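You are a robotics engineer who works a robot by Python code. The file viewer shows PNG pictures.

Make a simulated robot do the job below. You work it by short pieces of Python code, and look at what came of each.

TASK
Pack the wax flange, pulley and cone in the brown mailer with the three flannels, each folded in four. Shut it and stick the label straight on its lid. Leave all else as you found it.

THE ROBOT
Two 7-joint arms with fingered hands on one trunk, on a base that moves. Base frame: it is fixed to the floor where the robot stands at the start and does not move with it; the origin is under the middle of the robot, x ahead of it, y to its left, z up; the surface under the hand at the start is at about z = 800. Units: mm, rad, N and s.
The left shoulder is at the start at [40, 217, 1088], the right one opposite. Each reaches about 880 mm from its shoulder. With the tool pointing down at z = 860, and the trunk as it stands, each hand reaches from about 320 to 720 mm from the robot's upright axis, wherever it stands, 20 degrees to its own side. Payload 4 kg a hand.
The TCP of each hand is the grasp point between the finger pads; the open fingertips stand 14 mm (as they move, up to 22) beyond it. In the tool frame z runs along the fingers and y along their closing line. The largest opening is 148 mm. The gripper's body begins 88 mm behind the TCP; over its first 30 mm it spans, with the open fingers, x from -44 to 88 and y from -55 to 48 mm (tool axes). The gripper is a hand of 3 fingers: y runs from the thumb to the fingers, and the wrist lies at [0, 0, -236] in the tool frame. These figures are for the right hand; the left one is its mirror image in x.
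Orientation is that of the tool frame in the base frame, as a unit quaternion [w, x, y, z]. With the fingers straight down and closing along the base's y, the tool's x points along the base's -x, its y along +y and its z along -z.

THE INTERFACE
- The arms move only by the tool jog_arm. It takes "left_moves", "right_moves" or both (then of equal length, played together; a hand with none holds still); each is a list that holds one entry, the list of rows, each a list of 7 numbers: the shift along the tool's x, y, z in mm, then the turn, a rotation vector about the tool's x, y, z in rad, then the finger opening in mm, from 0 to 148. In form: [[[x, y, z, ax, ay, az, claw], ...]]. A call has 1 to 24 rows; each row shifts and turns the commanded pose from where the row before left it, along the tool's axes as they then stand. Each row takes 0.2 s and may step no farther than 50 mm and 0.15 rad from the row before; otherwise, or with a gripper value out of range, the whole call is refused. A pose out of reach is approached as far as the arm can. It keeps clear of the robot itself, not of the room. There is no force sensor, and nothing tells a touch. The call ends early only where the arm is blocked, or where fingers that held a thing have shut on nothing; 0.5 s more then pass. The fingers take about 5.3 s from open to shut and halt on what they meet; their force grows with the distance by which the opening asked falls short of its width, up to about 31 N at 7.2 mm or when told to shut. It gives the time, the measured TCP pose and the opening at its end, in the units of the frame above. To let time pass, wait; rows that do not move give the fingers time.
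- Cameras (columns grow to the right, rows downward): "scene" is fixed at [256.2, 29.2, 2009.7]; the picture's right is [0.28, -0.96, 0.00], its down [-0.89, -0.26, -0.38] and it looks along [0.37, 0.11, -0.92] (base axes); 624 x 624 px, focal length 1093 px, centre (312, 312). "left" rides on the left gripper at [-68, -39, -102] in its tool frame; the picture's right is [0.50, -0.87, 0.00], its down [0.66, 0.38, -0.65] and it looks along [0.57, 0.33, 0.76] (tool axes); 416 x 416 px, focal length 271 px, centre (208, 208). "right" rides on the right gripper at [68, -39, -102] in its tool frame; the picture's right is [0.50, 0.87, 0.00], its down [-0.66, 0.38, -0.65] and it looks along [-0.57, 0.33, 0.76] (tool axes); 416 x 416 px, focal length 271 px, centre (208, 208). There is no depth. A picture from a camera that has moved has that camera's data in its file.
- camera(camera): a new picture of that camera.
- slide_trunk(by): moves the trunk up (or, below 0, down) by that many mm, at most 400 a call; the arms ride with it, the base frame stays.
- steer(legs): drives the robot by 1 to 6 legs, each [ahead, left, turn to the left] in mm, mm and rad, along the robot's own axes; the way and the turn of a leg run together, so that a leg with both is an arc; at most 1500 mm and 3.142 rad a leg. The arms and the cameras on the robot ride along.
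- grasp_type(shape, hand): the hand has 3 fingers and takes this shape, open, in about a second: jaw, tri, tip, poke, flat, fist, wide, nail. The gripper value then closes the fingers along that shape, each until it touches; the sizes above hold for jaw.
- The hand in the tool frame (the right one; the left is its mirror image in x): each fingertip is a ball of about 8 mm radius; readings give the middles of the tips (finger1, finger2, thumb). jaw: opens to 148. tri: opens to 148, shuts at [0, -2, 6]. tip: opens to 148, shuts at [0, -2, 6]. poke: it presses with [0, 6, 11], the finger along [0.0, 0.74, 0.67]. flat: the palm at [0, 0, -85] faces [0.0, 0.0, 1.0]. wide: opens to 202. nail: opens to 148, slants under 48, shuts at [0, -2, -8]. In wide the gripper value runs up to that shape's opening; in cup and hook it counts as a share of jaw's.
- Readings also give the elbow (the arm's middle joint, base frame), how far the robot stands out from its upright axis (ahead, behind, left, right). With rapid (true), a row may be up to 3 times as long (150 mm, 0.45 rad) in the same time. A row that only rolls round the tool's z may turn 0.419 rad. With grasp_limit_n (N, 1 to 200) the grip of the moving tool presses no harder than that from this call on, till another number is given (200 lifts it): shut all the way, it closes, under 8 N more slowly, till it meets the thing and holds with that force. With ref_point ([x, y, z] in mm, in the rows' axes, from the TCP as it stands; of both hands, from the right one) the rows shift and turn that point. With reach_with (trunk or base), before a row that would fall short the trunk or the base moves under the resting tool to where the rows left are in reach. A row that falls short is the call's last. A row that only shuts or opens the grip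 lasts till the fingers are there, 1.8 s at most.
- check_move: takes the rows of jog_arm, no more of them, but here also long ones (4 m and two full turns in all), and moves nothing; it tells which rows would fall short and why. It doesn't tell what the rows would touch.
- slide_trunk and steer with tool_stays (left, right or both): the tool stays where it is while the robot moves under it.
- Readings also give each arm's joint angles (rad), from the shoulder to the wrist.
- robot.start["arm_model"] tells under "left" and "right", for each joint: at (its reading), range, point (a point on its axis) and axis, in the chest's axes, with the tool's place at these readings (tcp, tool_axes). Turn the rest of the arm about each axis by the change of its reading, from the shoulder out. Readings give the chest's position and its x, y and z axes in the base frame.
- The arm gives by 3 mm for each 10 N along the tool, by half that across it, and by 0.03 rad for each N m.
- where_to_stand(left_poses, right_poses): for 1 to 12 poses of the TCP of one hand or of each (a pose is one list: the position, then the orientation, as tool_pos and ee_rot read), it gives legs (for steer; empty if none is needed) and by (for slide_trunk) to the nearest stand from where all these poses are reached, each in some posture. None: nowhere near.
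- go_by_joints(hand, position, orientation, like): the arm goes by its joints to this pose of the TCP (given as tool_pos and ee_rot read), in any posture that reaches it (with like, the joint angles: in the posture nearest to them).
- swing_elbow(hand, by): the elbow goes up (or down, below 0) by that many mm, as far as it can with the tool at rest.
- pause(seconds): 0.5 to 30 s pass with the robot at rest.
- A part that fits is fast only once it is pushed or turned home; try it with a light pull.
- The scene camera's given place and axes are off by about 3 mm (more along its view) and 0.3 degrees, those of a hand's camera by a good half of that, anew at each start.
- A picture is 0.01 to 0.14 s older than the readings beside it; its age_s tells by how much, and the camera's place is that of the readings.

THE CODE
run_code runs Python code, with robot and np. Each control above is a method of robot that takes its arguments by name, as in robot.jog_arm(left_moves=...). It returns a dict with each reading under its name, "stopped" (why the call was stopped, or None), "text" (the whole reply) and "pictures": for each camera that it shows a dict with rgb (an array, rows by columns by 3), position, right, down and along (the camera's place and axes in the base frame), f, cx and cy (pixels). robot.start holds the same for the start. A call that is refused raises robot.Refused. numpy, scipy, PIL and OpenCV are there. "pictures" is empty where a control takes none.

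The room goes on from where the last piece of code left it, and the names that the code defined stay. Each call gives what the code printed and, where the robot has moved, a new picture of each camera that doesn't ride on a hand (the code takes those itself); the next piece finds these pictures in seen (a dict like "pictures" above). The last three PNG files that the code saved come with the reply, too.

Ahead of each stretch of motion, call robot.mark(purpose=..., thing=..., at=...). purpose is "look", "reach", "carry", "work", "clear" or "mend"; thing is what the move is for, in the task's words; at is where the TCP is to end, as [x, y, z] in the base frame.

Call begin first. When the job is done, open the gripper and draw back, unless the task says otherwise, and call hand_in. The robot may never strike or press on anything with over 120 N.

Request:
begin()

```text
The code runs in /workdir/runs/start0.
t: 0.0
left_tool_pos: [471.3, 159.2, 1001.2]
left_ee_rot: [0.0, 0.0, 1.0, -0.001]
left_opening: 148.0
left_shape: jaw
left_fingertips: [[-70.7, 41.5, 5.9], [71.5, 40.0, 6.1], [0.0, -82.4, 6.1]]
left_joint angles: [1.873, 0.616, -1.508, 1.784, -2.037, 2.168, -1.127]
left_elbow: [341.0, 403.0, 1183.0]
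right_tool_pos: [473.3, -219.8, 1011.3]
right_ee_rot: [0.0, 0.0, 1.0, 0.001]
right_opening: 148.0
right_shape: jaw
right_fingertips: [[70.8, 41.1, 6.1], [-70.3, 41.2, 6.1], [-0.5, -81.6, 5.9]]
right_joint angles: [1.948, 0.745, -1.59, 1.775, -2.007, 2.162, 1.871]
right_elbow: [309.0, -442.0, 1193.0]
trunk travel left (down, up): [-257.0, 248.0]
robot x, y, heading: [2.0, 3.1, 0.002]
stands out: [570.0, 280.0, 470.0, 510.0]
chest position: [5.0, -0.3, 1086.7]
chest axes: [[1.0, 0.0, -0.0046], [0.0, 1.0, 0.0003], [0.0046, -0.0003, 1.0]]
at 0 s; pictures: scene
```

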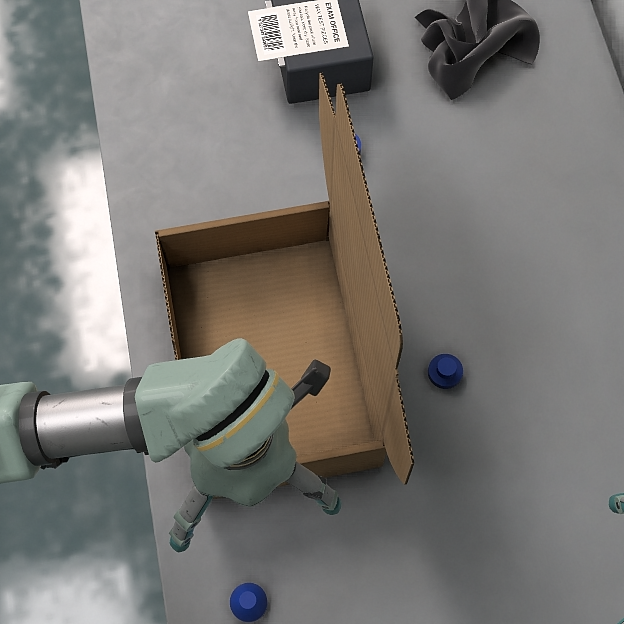

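```python
from PIL import Image
import json
print(robot.start.keys())
for k,v in robot.start.items():
    if k not in ('pictures','text'): print(k, v)
def save(p,name,scale=2):
    im=Image.fromarray(np.asarray(p['rgb']).astype('uint8'))
    im=im.resize((int(im.width*scale),int(im.height*scale)),Image.LANCZOS); im.save(name)
P={}
for c in ['scene','left','right']:
    r=robot.camera(camera=c); P[c]=r['pictures'][c]
    print({k:v for k,v in P[c].items() if k!='rgb'})
    save(P[c],c+'0.png')
```

```text
dict_keys(['stopped', 'text', 't', 'left_tool_pos', 'left_ee_rot', 'left_opening', 'left_shape', 'left_fingertips', 'left_joint angles', 'left_elbow', 'right_tool_pos', 'right_ee_rot', 'right_opening', 'right_shape', 'right_fingertips', 'right_joint angles', 'right_elbow', 'trunk travel left (down, up)', 'robot x, y, heading', 'stands out', 'chest position', 'chest axes', 'pictures', 'arm_model'])
stopped None
t 0.0
left_tool_pos [471.3, 159.2, 1001.2]
left_ee_rot [0.0, 0.0, 1.0, -0.001]
left_opening 148.0
left_shape jaw
left_fingertips [[-70.7, 41.5, 5.9], [71.5, 40.0, 6.1], [0.0, -82.4, 6.1]]
left_joint angles [1.873, 0.616, -1.508, 1.784, -2.037, 2.168, -1.127]
left_elbow [341.0, 403.0, 1183.0]
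right_tool_pos [473.3, -219.8, 1011.3]
right_ee_rot [0.0, 0.0, 1.0, 0.001]
right_opening 148.0
right_shape jaw
right_fingertips [[70.8, 41.1, 6.1], [-70.3, 41.2, 6.1], [-0.5, -81.6, 5.9]]
right_joint angles [1.948, 0.745, -1.59, 1.775, -2.007, 2.162, 1.871]
right_elbow [309.0, -442.0, 1193.0]
trunk travel left (down, up) [-257.0, 248.0]
robot x, y, heading [2.0, 3.1, 0.002]
stands out [570.0, 280.0, 470.0, 510.0]
chest position [5.0, -0.3, 1086.7]
chest axes [[1.0, 0.0, -0.0046], [0.0, 1.0, 0.0003], [0.0046, -0.0003, 1.0]]
arm_model {'left': {'at': [1.87221, 0.61593, -1.50866, 1.78373, -2.03732, 2.1677, -1.12661], 'range': [[-1.15192, 2.96706], [-0.40143, 2.56563], [-2.56563, 2.56563], [0.03491, 2.51327], [-2.86234, 2.86234], [-2.86234, 2.86234], [-3.00197, 3.00197]], 'point': [[35.0, 146.7, 1.0], [35.0, 216.8, 0.9], [120.3, 280.1, 27.9], [335.2, 403.4, 97.7], [393.0, 333.5, 122.0], [460.0, 160.1, 155.2], [460.5, 160.0, 100.2]], 'axis': [[0.0, -1.0, 0.0003], [-0.3012, 0.0003, 0.9536], [-0.7784, -0.5777, -0.2457], [0.3348, -0.0509, -0.9409], [-0.3546, 0.9183, -0.1758], [0.3675, 0.7827, 0.5023], [-0.0089, 0.0015, 1.0]], 'slides': [False, False, False, False, False, False, False], 'tcp': [462.1, 159.7, -80.4], 'tool_axes': [[-1.0, -0.0003, -0.0089], [-0.0003, 1.0, -0.0015], [0.0089, -0.0015, -1.0]]}, 'right': {'at': [1.94709, 0.74595, -1.59034, 1.7757, -2.00661, 2.16316, 1.87152], 'range': [[-1.15192, 2.96706], [-0.40143, 2.56563], [-2.56563, 2.56563], [0.03491, 2.51327], [-2.86234, 2.86234], [-2.86234, 2.86234], [-3.00197, 3.00197]], 'point': [[35.0, -146.1, 1.0], [35.0, -216.3, 1.0], [109.7, -290.6, 31.0], [303.1, -442.1, 107.9], [370.2, -381.4, 132.7], [461.9, -219.5, 165.5], [462.3, -219.4, 110.5]], 'axis': [[0.0, -1.0, 0.0003], [0.3718, -0.0002, -0.9283], [0.6818, -0.6787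, 0.2732], [-0.3594, 0.0146, 0.9331], [0.4852, 0.8571, 0.1734], [-0.2518, 0.8276, -0.5016], [0.0086, 0.0009, -1.0]], 'slides': [False, False, False, False, False, False, False], 'tcp': [463.9, -219.3, -70.2], 'tool_axes': [[-1.0, 0.0005, -0.0086], [0.0005, 1.0, 0.0009], [0.0086, 0.0009, -1.0]]}}
{'position': array([ 256.2,   29.2, 2009.7]), 'right': array([ 0.2786, -0.9604,  0.    ]), 'down': array([-0.888 , -0.2576, -0.381 ]), 'along': array([ 0.3659,  0.1062, -0.9246]), 'f': 1093.3, 'cx': 312.0, 'cy': 312.0, 'age_s': 0.115}
{'position': array([ 538.4,  120.5, 1103.8]), 'right': array([-0.5009, -0.8656,  0.0015]), 'down': array([-0.6539,  0.3795,  0.6545]), 'along': array([-0.5671,  0.3268, -0.7561]), 'f': 271.1, 'cx': 208.0, 'cy': 208.0, 'age_s': 0.038}
{'position': array([ 405.9, -258.9, 1114. ]), 'right': array([-0.4983,  0.867 ,  0.0024]), 'down': array([0.6572, 0.3759, 0.6533]), 'along': array([ 0.5655,  0.3272, -0.757 ]), 'f': 271.1, 'cx': 208.0, 'cy': 208.0, 'age_s': 0.038}
at 0 s; pictures: scene0.png, left0.png, right0.png
```

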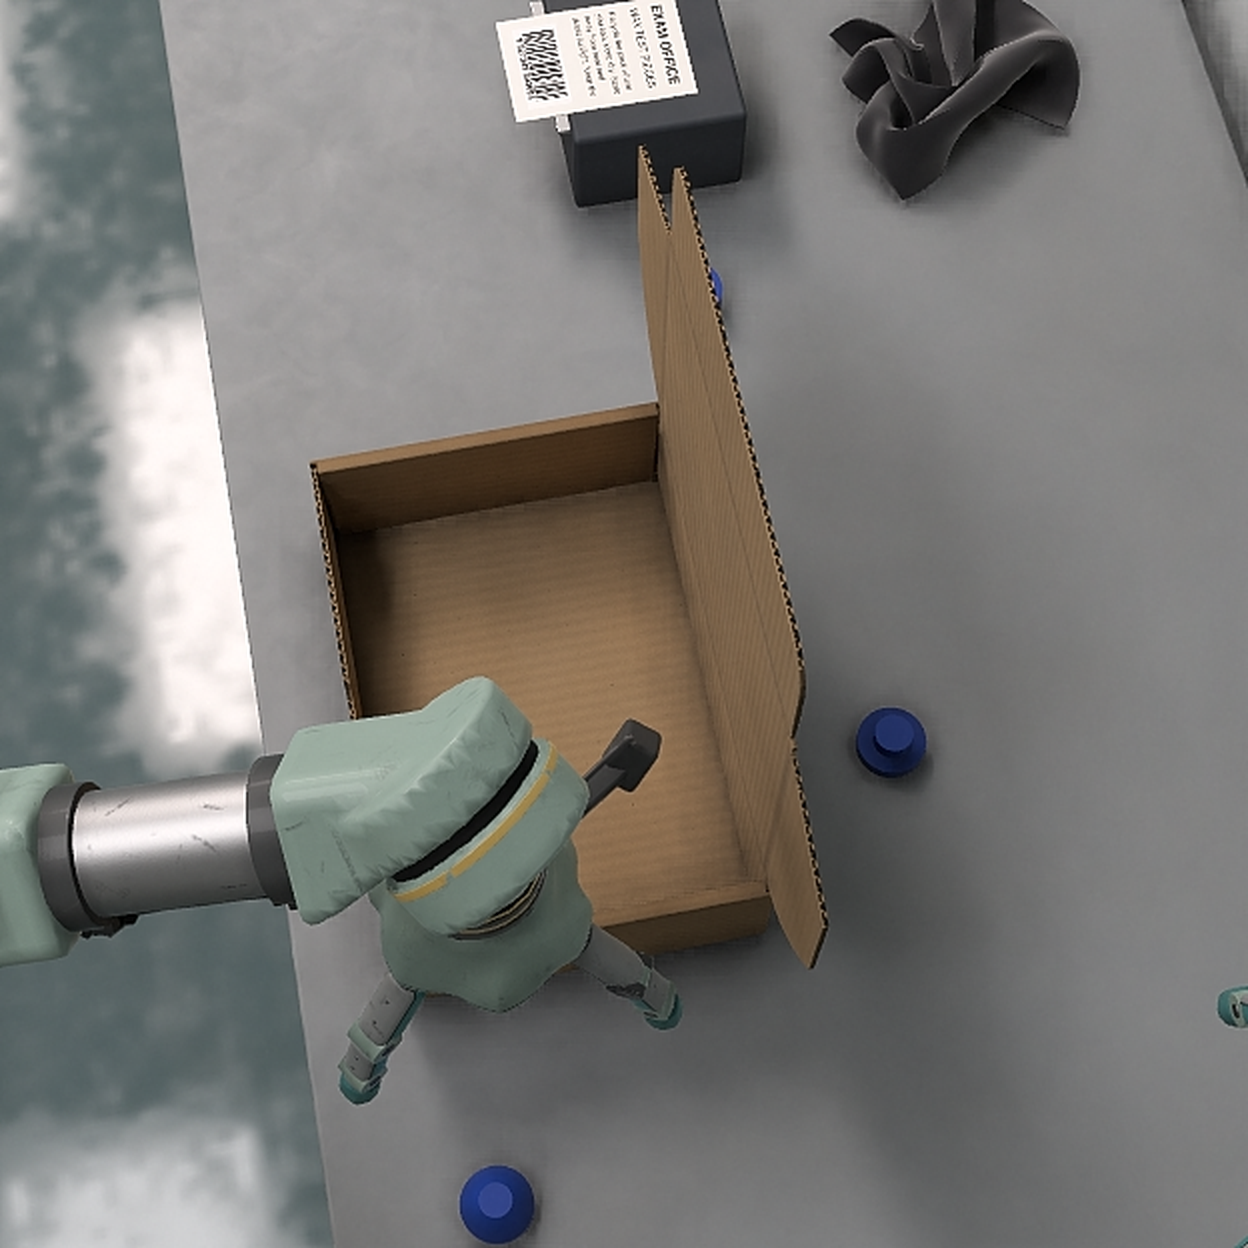

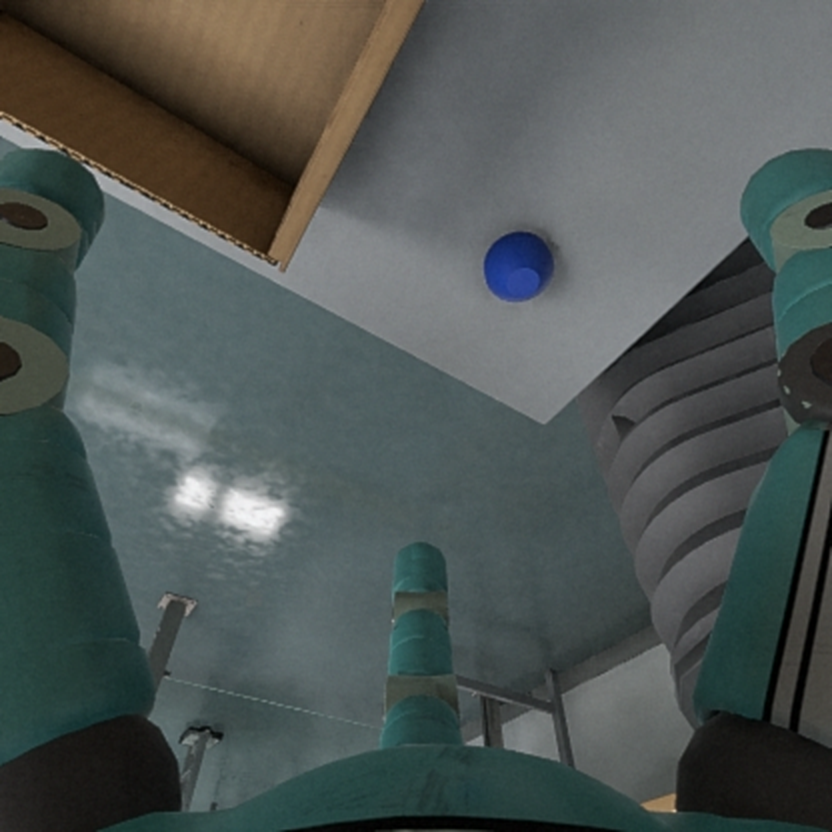

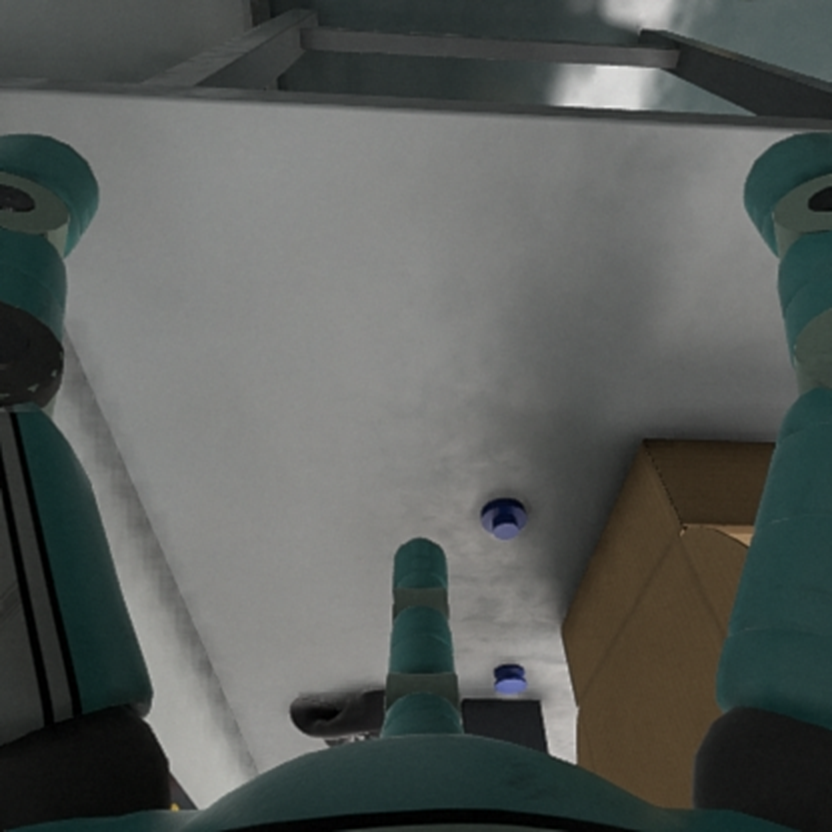

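```python
def ray(p,u,v):
    d=np.array(p['along'])+np.array(p['right'])*(u-p['cx'])/p['f']+np.array(p['down'])*(v-p['cy'])/p['f']
    return np.array(p['position'],float),d/np.linalg.norm(d)
def bp(p,u,v,z=800):
    o,d=ray(p,u,v); return o+d*(z-o[2])/d[2]
def proj(p,X):
    d=np.array(X,float)-p['position']; z=d@p['along']
    return np.array([p['cx']+p['f']*(d@p['right'])/z,p['cy']+p['f']*(d@p['down'])/z])
def tri(obs):
    A=np.zeros((3,3));b=np.zeros(3)
    for p,u,v in obs:
        o,d=ray(p,u,v);M=np.eye(3)-np.outer(d,d);A+=M;b+=M@o
    X=np.linalg.solve(A,b)
    return X,[np.round(proj(p,X)-[u,v],1) for p,u,v in obs]
np.set_printoptions(precision=1,suppress=True)
S=P['scene']
for n,(u,v) in dict(c00=(0,0),c10=(624,0),c01=(0,624),c11=(624,624),ledge0=(80,0),ledge1=(167,624),redge=(591,0),redge2=(624,90),cloth=(480,45),cone=(248,602),flange=(445,371),pul=(356,143),disp0=(289,103),disp1=(371,90),boxfloorfar0=(168,266),boxfloorfar1=(329,240),boxnear=(385,465)).items():
    print(n,bp(S,u,v))
L=P['left'];R=P['right']
print('left table corner',bp(L,272,211),bp(L,374,120),bp(L,55,98))
print('cone top',tri([(S,248,599.5),(L,261,141)]))
print('flange top',tri([(S,446.5,367.5),(R,253,263.5)]))
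print('box corner',tri([(S,384,441),(R,342,263)]))
for n,(u,v) in dict(a=(0,43),b=(416,62),c=(35,165),d=(128,385),pul=(254,338),cloth=(160,355),boxc=(322,220),boxc2=(281,313)).items(): print(n,bp(R,u,v))
def crop(p,box,name,scale=4,gamma=1.0):
    a=np.asarray(p['rgb']).astype(float)/255
    a=(np.clip(a,0,1)**gamma*255).astype('uint8')
    im=Image.fromarray(a).crop(box); im=im.resize((int(im.width*scale),int(im.height*scale)),Image.BICUBIC); im.save(name)
crop(S,(230,0,624,200),'a.png',3,0.7)
crop(R,(100,300,320,416),'b.png',5,0.6)
```

```text
c00 [1056.6  702.   800. ]
c10 [1292.3 -110.7  800. ]
c01 [294.8 388.3 800. ]
c11 [ 481.  -253.4  800. ]
ledge0 [1086.8  597.8  800. ]
ledge1 [344.6 216.6 800. ]
redge [1279.9  -67.7  800. ]
redge2 [1149.6 -135.8  800. ]
cloth [1166.3   60.5  800. ]
cone [390.7 140.2 800. ]
flange [706.6  -2.2 800. ]
pul [975.  179.2 800. ]
disp0 [1008.6  278.7  800. ]
disp1 [1057.6  181.5  800. ]
boxfloorfar0 [744.3 353.4 800. ]
boxfloorfar1 [832.8 174.8 800. ]
boxnear [578.1  36.7 800. ]
left table corner [257.3 171.9 800. ] [330.7  18.  800. ] [532.7 317.  800. ]
cone top (array([389.5, 138.7, 832.4]), [array([-0.7, -0.2]), array([ 0.6, -0.3])])
flange top (array([701.1,  -0.7, 819.6]), [array([-2.1,  1.8]), array([-1.5,  0.9])])
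box corner (array([575.8,  45. , 886.5]), [array([-2.2,  3.4]), array([-2.6,  1.9])])
a [ 554.6 -412.8  800. ]
b [357.5 -34.8 800. ]
c [ 689.7 -362.9  800. ]
d [1488.3   41.5  800. ]
pul [969.8 204.7 800. ]
cloth [1192.6   35.1  800. ]
boxc [572.2  47.  800. ]
boxc2 [833.8 181.7 800. ]
at 0 s; pictures: a.png, b.png
```

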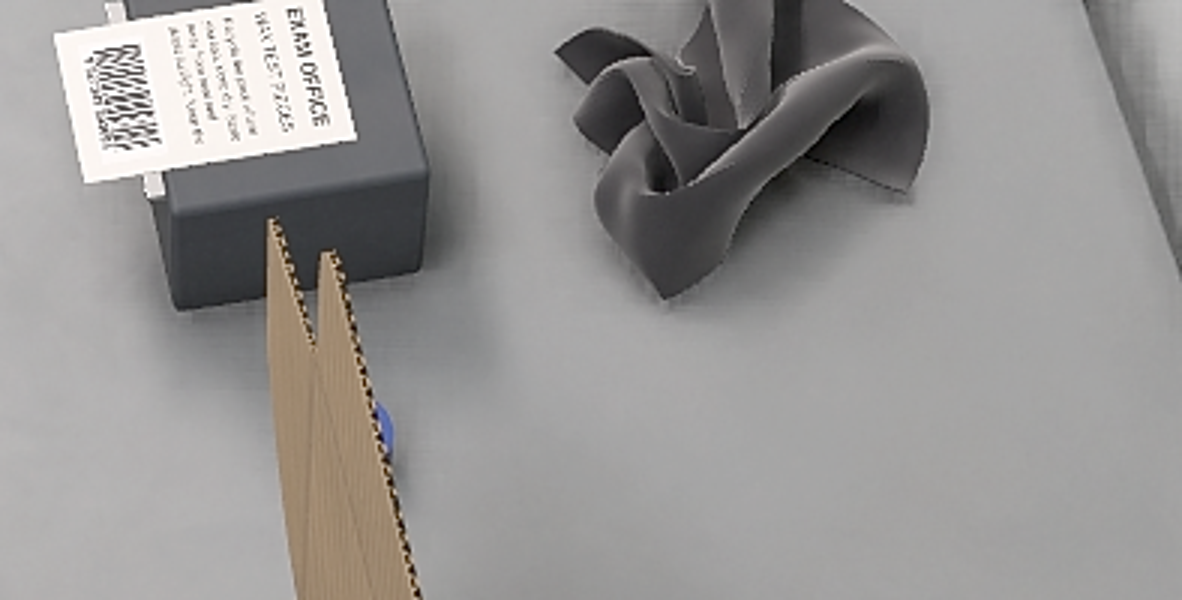

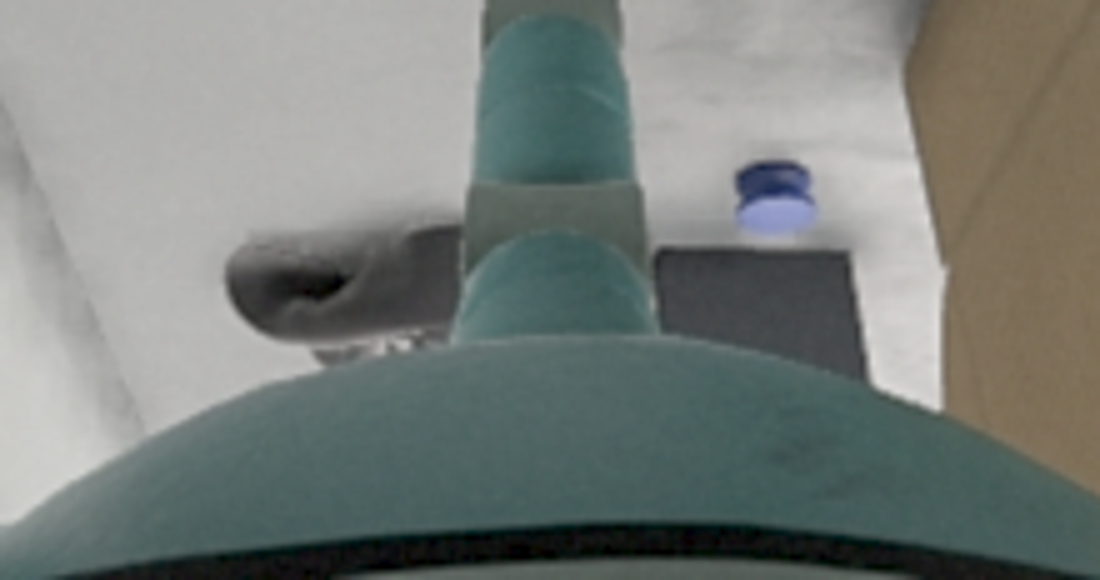

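```python
import time
C0=np.array([257.3,171.9]); ang=np.arctan2(597.8-216.6,1086.8-344.6); print(np.degrees(ang))
eu=np.array([np.cos(ang),np.sin(ang)]); ev=np.array([np.sin(ang),-np.cos(ang)])
def uv(X): 
    X=np.array(X,float); r=X[:2]-C0
    return np.array([r@eu,r@ev]+list(X[2:]))
for n,(u,v) in dict(leg1=(89,301),leg2=(100,368),w1=(230,350),w2=(325,315),f0=(0,70),f1=(30,200)).items(): print(n,bp(L,u,v,0),uv(bp(L,u,v,0)))
for n,(u,v) in dict(a=(0,0),b=(80,0),c=(0,624),d=(167,624),e=(0,312)).items(): print(n,uv(bp(S,u,v,0)))
for n,(u,v) in dict(a=(0,0),b=(624,0),c=(0,624),d=(624,624),e=(312,0),f=(591,0),g=(624,90),h=(80,0)).items(): print(n,uv(bp(S,u,v,800)))
print('box corner',uv(tri([(S,384,441),(R,342,263)])[0]))
for z in (870,880,890):
    print(z,[uv(bp(S,*q,z)) for q in [(157,232),(329,202),(384,441)]],uv(bp(L,141,134,z)))
crop(S,(130,50,450,500),'a.png',3,0.8)
crop(S,(240,0,360,70),'b.png',10,1.5)
im=Image.open('b.png').rotate(90+8,expand=True,resample=Image.BICUBIC); im.save('b.png')
```

```text
27.185403621436997
leg1 [-646.9 1856.2    0. ] [  -34.8 -1911.4     0. ]
leg2 [-1706.9  2789.3     0. ] [ -551.4 -3225.6     0. ]
w1 [-2000.3  1337.      0. ] [-1475.9 -2067.8     0. ]
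w2 [-1773.8   349.2     0. ] [-1725.7 -1085.7     0. ]
f0 [690.3 928.    0. ] [ 730.6 -474.8    0. ]
f1 [ 227.2 1377.2    0. ] [  523.9 -1085.9     0. ]
a [1627.3 -260.4    0. ]
b [1592.9  -83.5    0. ]
c [ 263.5 -375.     0. ]
d [206.7 -83.4   0. ]
e [ 865.2 -324.4    0. ]
a [ 953.2 -106.4  800. ]
b [791.6 724.3 800. ]
c [ 132.2 -175.4  800. ]
d [  4.7 480.5 800. ]
e [872.4 308.9 800. ]
f [800.1 680.3 800. ]
g [653.2 681.4 800. ]
h [932.5   0.1 800. ]
box corner [225.3 258.4 886.5]
870 [array([528. ,  58.4, 870. ]), array([528.4, 262.4, 870. ]), array([232.8, 263.4, 870. ])] [217.6  46.7 870. ]
880 [array([522.8,  59. , 880. ]), array([523.2, 261.2, 880. ]), array([230.2, 262.2, 880. ])] [218.   52.1 880. ]
890 [array([517.6,  59.6, 890. ]), array([517.9, 260. , 890. ]), array([227.5, 261. , 890. ])] [218.4  57.6 890. ]
at 0 s; pictures: a.png, b.png
```

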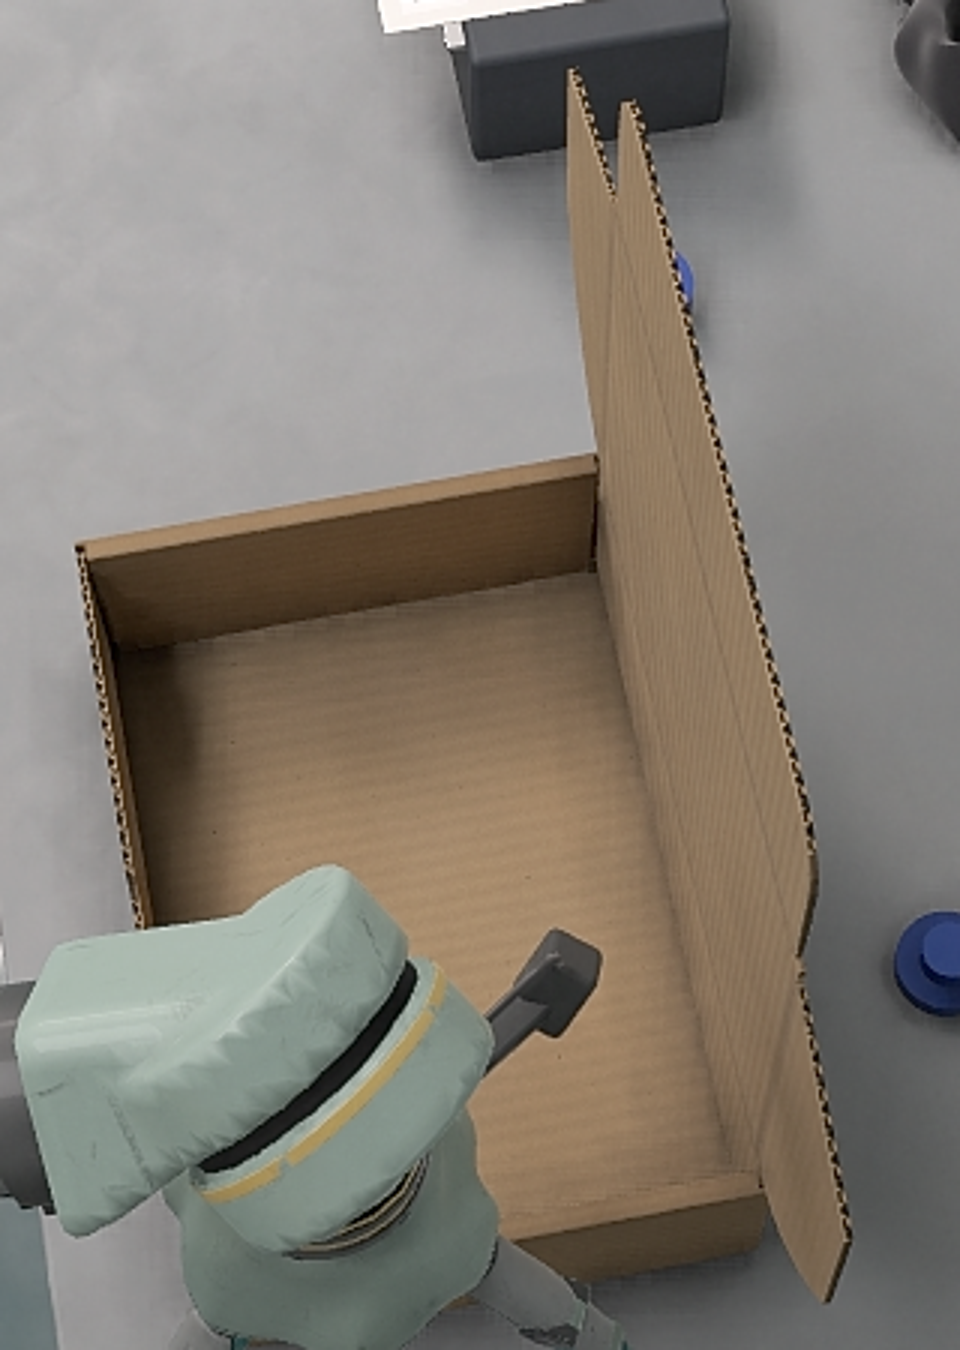

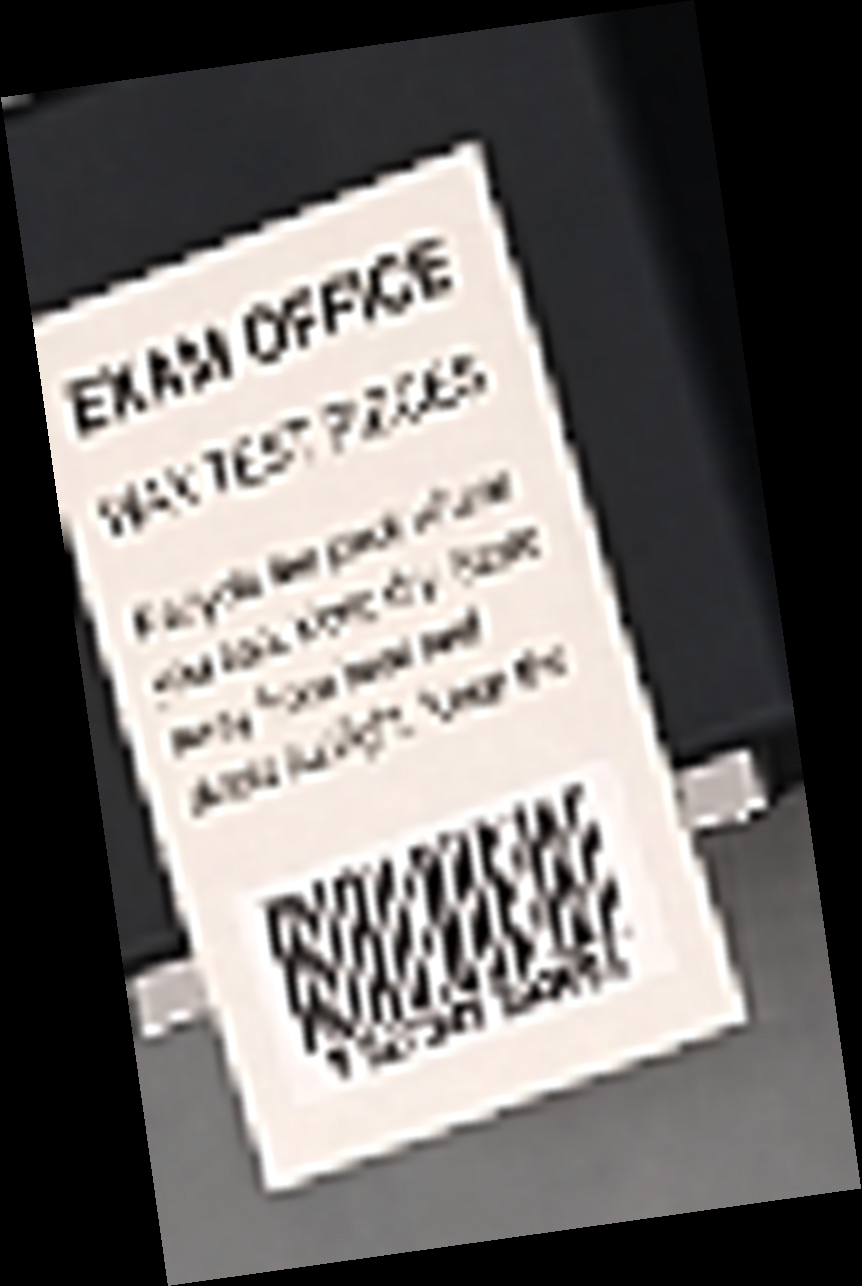

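```python
from scipy.spatial.transform import Rotation as Rot, Slerp
import cv2
np.set_printoptions(precision=2,suppress=True,linewidth=160)
# table frame T: X = along table to the robot's right when it faces the table (-u), Y = depth (v), Z up
RT=np.array([[-eu[0],ev[0],0],[-eu[1],ev[1],0],[0,0,1.]]); OT=np.array([C0[0],C0[1],0.])
print(np.linalg.det(RT))
def toT(X): return RT.T@(np.array(X,float)-OT)
def toB(X): return RT@np.array(X,float)+OT
def q2R(q): return Rot.from_quat([q[1],q[2],q[3],q[0]]).as_matrix()
def R2q(R): q=Rot.from_matrix(R).as_quat(); return [float(q[3]),float(q[0]),float(q[1]),float(q[2])]
st=dict(robot.start)
def upd(r):
    global st
    for k,v in r.items():
        if k!='pictures': st[k]=v
    if r.get('stopped'): print('STOPPED:',r['stopped'])
    return r
def pose(h): return toT(st[h+'_tool_pos']), RT.T@q2R(st[h+'_ee_rot'])
def base():
    x,y,h=st['robot x, y, heading']; p=toT([x,y,0]); return p[0],p[1],h-np.arctan2(RT[1,0],RT[0,0])
def camT(p):
    q=dict(p); q['position']=toT(p['position'])
    for k in ('right','down','along'): q[k]=RT.T@np.array(p[k])
    return q
PIC={}
def snap(c,name=None):
    r=robot.camera(camera=c); p=camT(r['pictures'][c])
    if name: PIC[name]=p
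    return p
def mark(purpose,thing,atT): robot.mark(purpose=purpose,thing=thing,at=[float(round(v)) for v in toB(atT)])
def wrap(a): return (a+np.pi)%(2*np.pi)-np.pi
def leg(frm,to):
    dx,dy=to[0]-frm[0],to[1]-frm[1]; th=wrap(to[2]-frm[2]); c,s=np.cos(frm[2]),np.sin(frm[2])
    d=np.array([c*dx+s*dy,-s*dx+c*dy])
    if abs(th)>1e-4:
        V=np.array([[np.sin(th),-(1-np.cos(th))],[1-np.cos(th),np.sin(th)]])/th; d=np.linalg.solve(V,d)
    return [float(d[0]),float(d[1]),float(th)]
def show():
    b=base(); print('t',st['t'],'base',np.round(b[:2]),round(np.degrees(wrap(b[2])),1),'chest z',st['chest position'][2])
    for h in ('left','right'):
        p,R=pose(h); print(h,np.round(p,1),'y',np.round(R[:,1],2),'z',np.round(R[:,2],2),'open',st[h+'_opening'],st[h+'_shape'],'q',st[h+'_joint angles'],'elb',np.round(toT(st[h+'_elbow'])))
for k in P: PIC[k+'0']=camT(P[k])
show()
b=base(); lg=leg(b,(310,-450,b[2])); print(lg)
mark('reach','flannels',pose('right')[0]+np.array([310-b[0],-450-b[1],0]))
upd(robot.steer(legs=[lg])); show()
for c in ['scene','left','right']: save(snap(c,c+'1'),c+'.png',2 if c!='scene' else 1.5)
```

```text
1.0
t 0.0 base [304.  34.] 152.9 chest z 1086.7
left [-184.6  109.1 1001.2] y [-0.46 -0.89 -0.  ] z [ 0.  0. -1.] open 148.0 jaw q [1.873, 0.616, -1.508, 1.784, -2.037, 2.168, -1.127] elb [-180. -167. 1183.]
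right [ -13.2  447.1 1011.3] y [-0.46 -0.89  0.  ] z [-0. -0. -1.] open 148.0 jaw q [1.948, 0.745, -1.59, 1.775, -2.007, 2.162, 1.871] elb [ 234.  570. 1193.]
[-225.1918929008685, 427.9108838491869, 0.0]
t 3.4 base [ 305. -461.] 152.5 chest z 1086.7
left [-186.2 -385.2 1001.2] y [-0.46 -0.89 -0.  ] z [ 0.  0. -1.] open 148.0 jaw q [1.873, 0.616, -1.51, 1.784, -2.037, 2.168, -1.127] elb [-182. -661. 1183.]
right [ -13.6  -47.7 1011.5] y [-0.46 -0.89  0.  ] z [ 0. -0. -1.] open 148.0 jaw q [1.948, 0.747, -1.59, 1.775, -2.005, 2.164, 1.871] elb [ 234.   75. 1193.]
at 3 s; pictures: scene, scene.png, left.png, right.png
```

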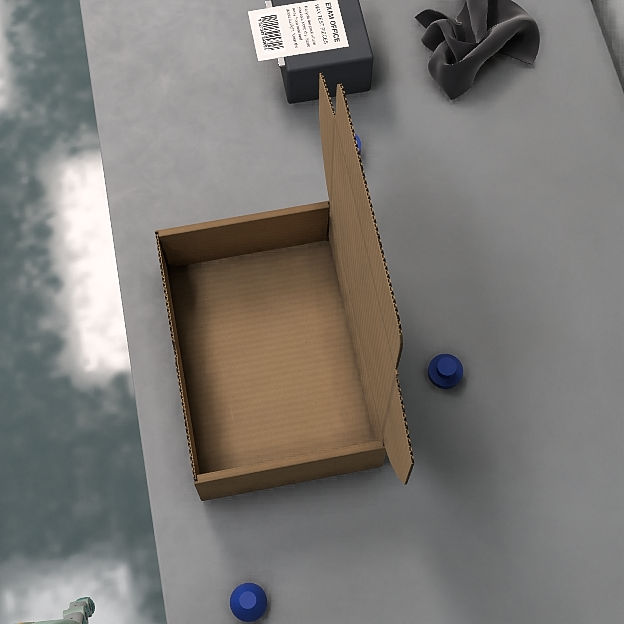

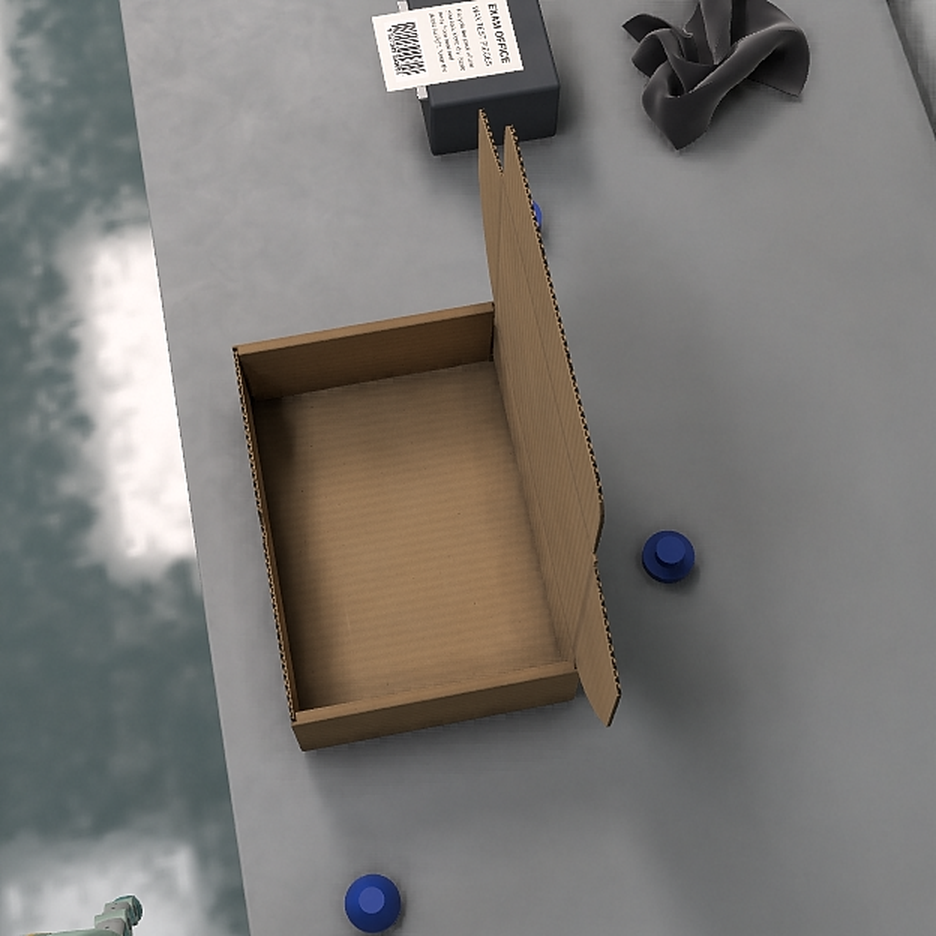

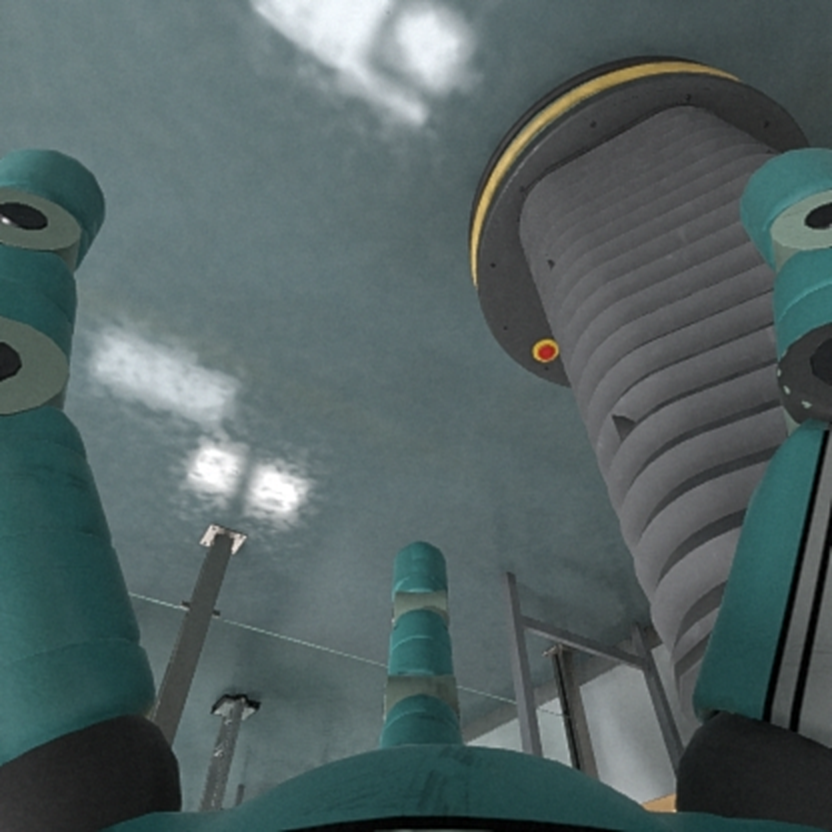

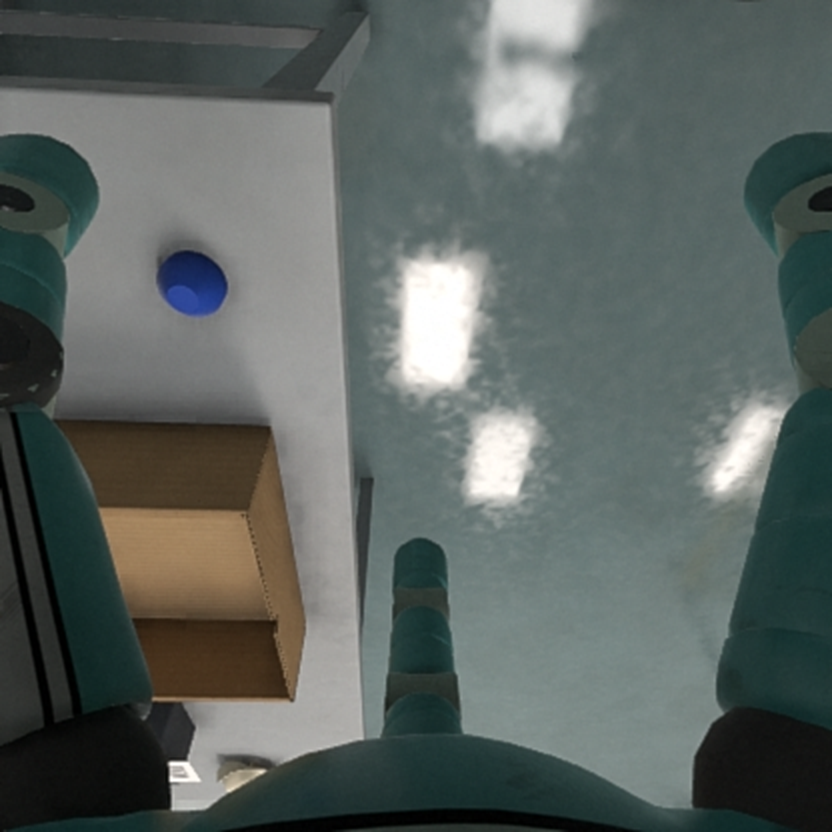

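```python
R1=PIC['right1']
print('leg',bp(R1,183,240,0),bp(R1,175,6,0),'cloth',bp(R1,122,380,800))
L1=PIC['left1']
print('base rim',[np.linalg.norm(bp(L1,u,v,z)[:2]-base()[:2]) for z in (100,200) for u,v in [(236,130),(270,55),(330,29)]])
b=base(); tgt=(-760,-400,np.pi/2); lg=leg(b,tgt); print(lg)
mark('reach','flannels',[-540,73,1011])
upd(robot.steer(legs=[lg])); show()
for c in ['scene','left','right']: save(snap(c,c+'2'),c+'.png',2 if c!='scene' else 1.5)
```

```text
leg [-1156.5     50.35     0.  ] [-19.85  58.95   0.  ] cloth [-982.96  198.78  800.  ]
base rim [np.float64(268.2677870036975), np.float64(261.9180925426811), np.float64(273.7284259797645), np.float64(272.96847692391896), np.float64(290.64447367455716), np.float64(288.140582705697)]
[635.4990129393744, 923.7370948719797, -1.0913215251172312]
t 9.7 base [-776. -399.] 89.3 chest z 1086.7
left [-928.6   78.1 1000.8] y [-1.    0.02 -0.  ] z [ 0. -0. -1.] open 148.0 jaw q [1.873, 0.616, -1.51, 1.782, -2.037, 2.168, -1.127] elb [-1174.   -49.  1183.]
right [-549.4   74.  1011. ] y [-1.    0.02  0.  ] z [-0. -0. -1.] open 148.0 jaw q [1.946, 0.745, -1.592, 1.775, -2.005, 2.162, 1.869] elb [-329.  -94. 1193.]
at 10 s; pictures: scene, scene.png, left.png, right.png
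```

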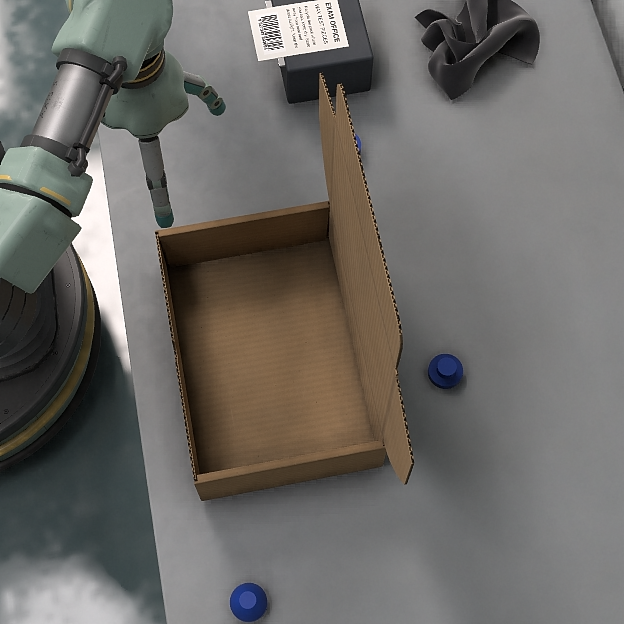

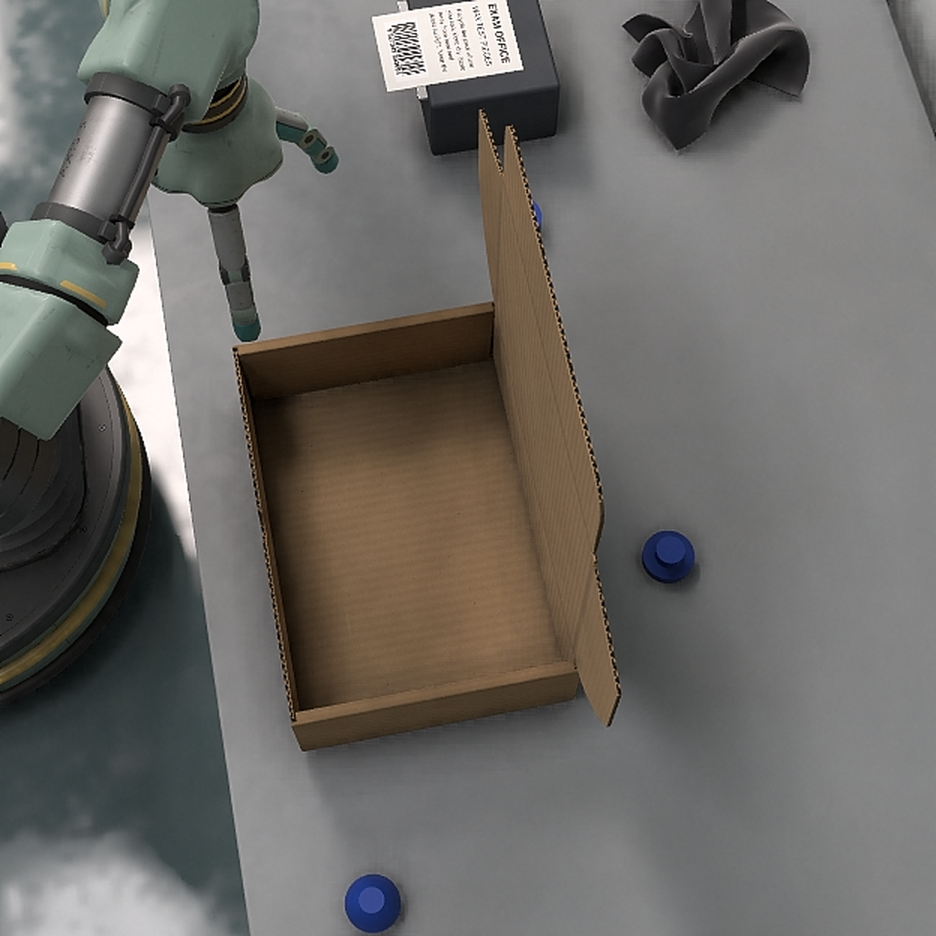

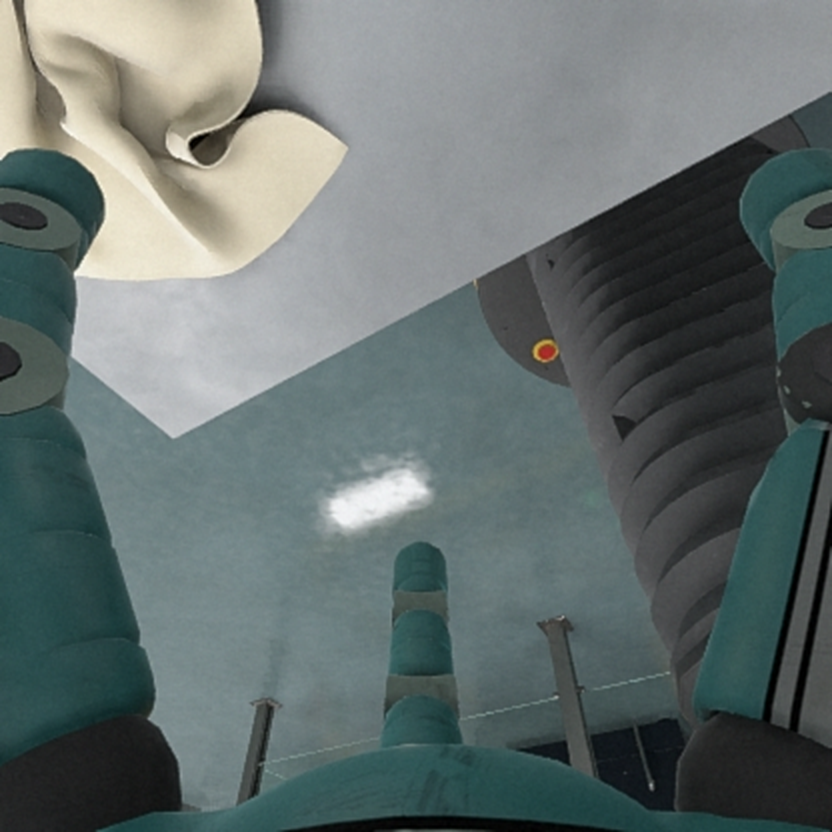

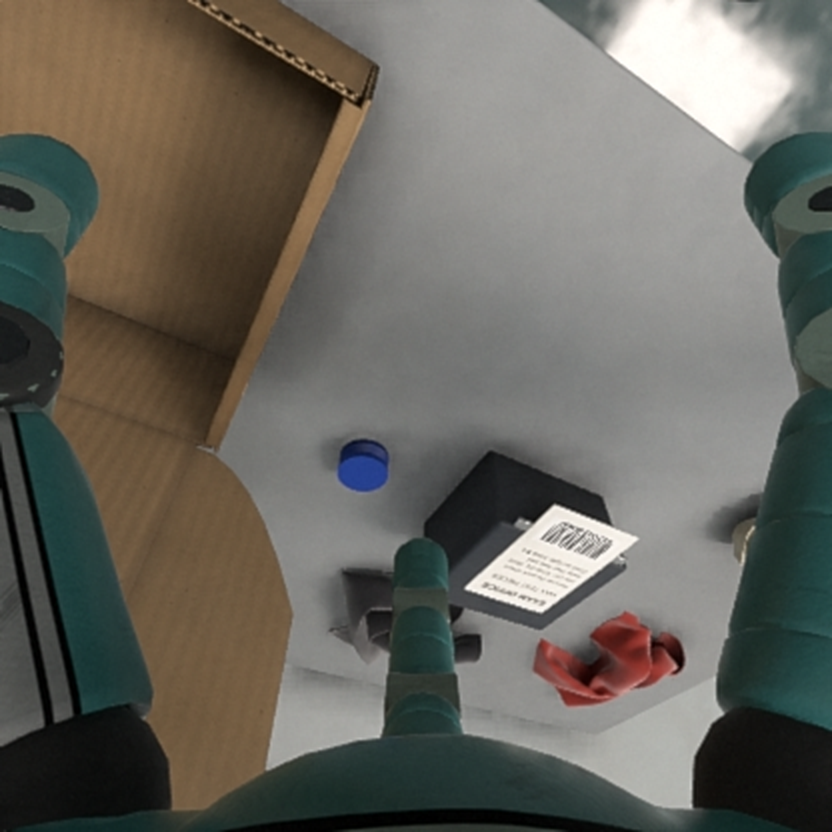

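```python
def ortho(p,x0,x1,y0,y1,z=800,s=1.0,gamma=1.0,grid=50):
    xs=np.arange(x0,x1,1/s); ys=np.arange(y1,y0,-1/s)
    X,Y=np.meshgrid(xs,ys); D=np.stack([X,Y,np.full_like(X,z)],-1)-p['position']
    zz=D@p['along']; u=p['cx']+p['f']*(D@p['right'])/zz-0.5; v=p['cy']+p['f']*(D@p['down'])/zz-0.5
    u[zz<=0]=-10
    a=((np.asarray(p['rgb'])/255.)**gamma*255).astype('uint8')
    im=cv2.remap(a,u.astype('f4'),v.astype('f4'),cv2.INTER_CUBIC)
    if grid:
        ov=im.copy()
        for x in range(int(np.ceil(x0/grid))*grid,int(x1),grid):
            c=int((x-x0)*s); cv2.line(ov,(c,0),(c,im.shape[0]),(0,255,255),1)
        for y in range(int(np.ceil(y0/grid))*grid,int(y1),grid):
            c=int((y1-y)*s); cv2.line(ov,(0,c),(im.shape[1],c),(0,255,255),1)
        im=cv2.addWeighted(im,0.75,ov,0.25,0)
        for x in range(int(np.ceil(x0/grid))*grid,int(x1),grid):
            cv2.putText(im,str(x),(int((x-x0)*s)+2,12),cv2.FONT_HERSHEY_SIMPLEX,0.4,(255,255,0),1)
        for y in range(int(np.ceil(y0/grid))*grid,int(y1),grid):
            cv2.putText(im,str(y),(2,int((y1-y)*s)-2),cv2.FONT_HERSHEY_SIMPLEX,0.4,(255,255,0),1)
    return im
def wr(im,name): Image.fromarray(im).save(name)
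wr(ortho(PIC['scene1'],-1250,50,-50,750,grid=100),'a.png')
wr(ortho(PIC['right2'],-1250,50,-50,750,grid=100),'b.png')
wr(ortho(PIC['left2'],-1250,-700,-50,350,s=2,grid=50),'c.png')
```

```text
at 10 s; pictures: a.png, b.png, c.png
```

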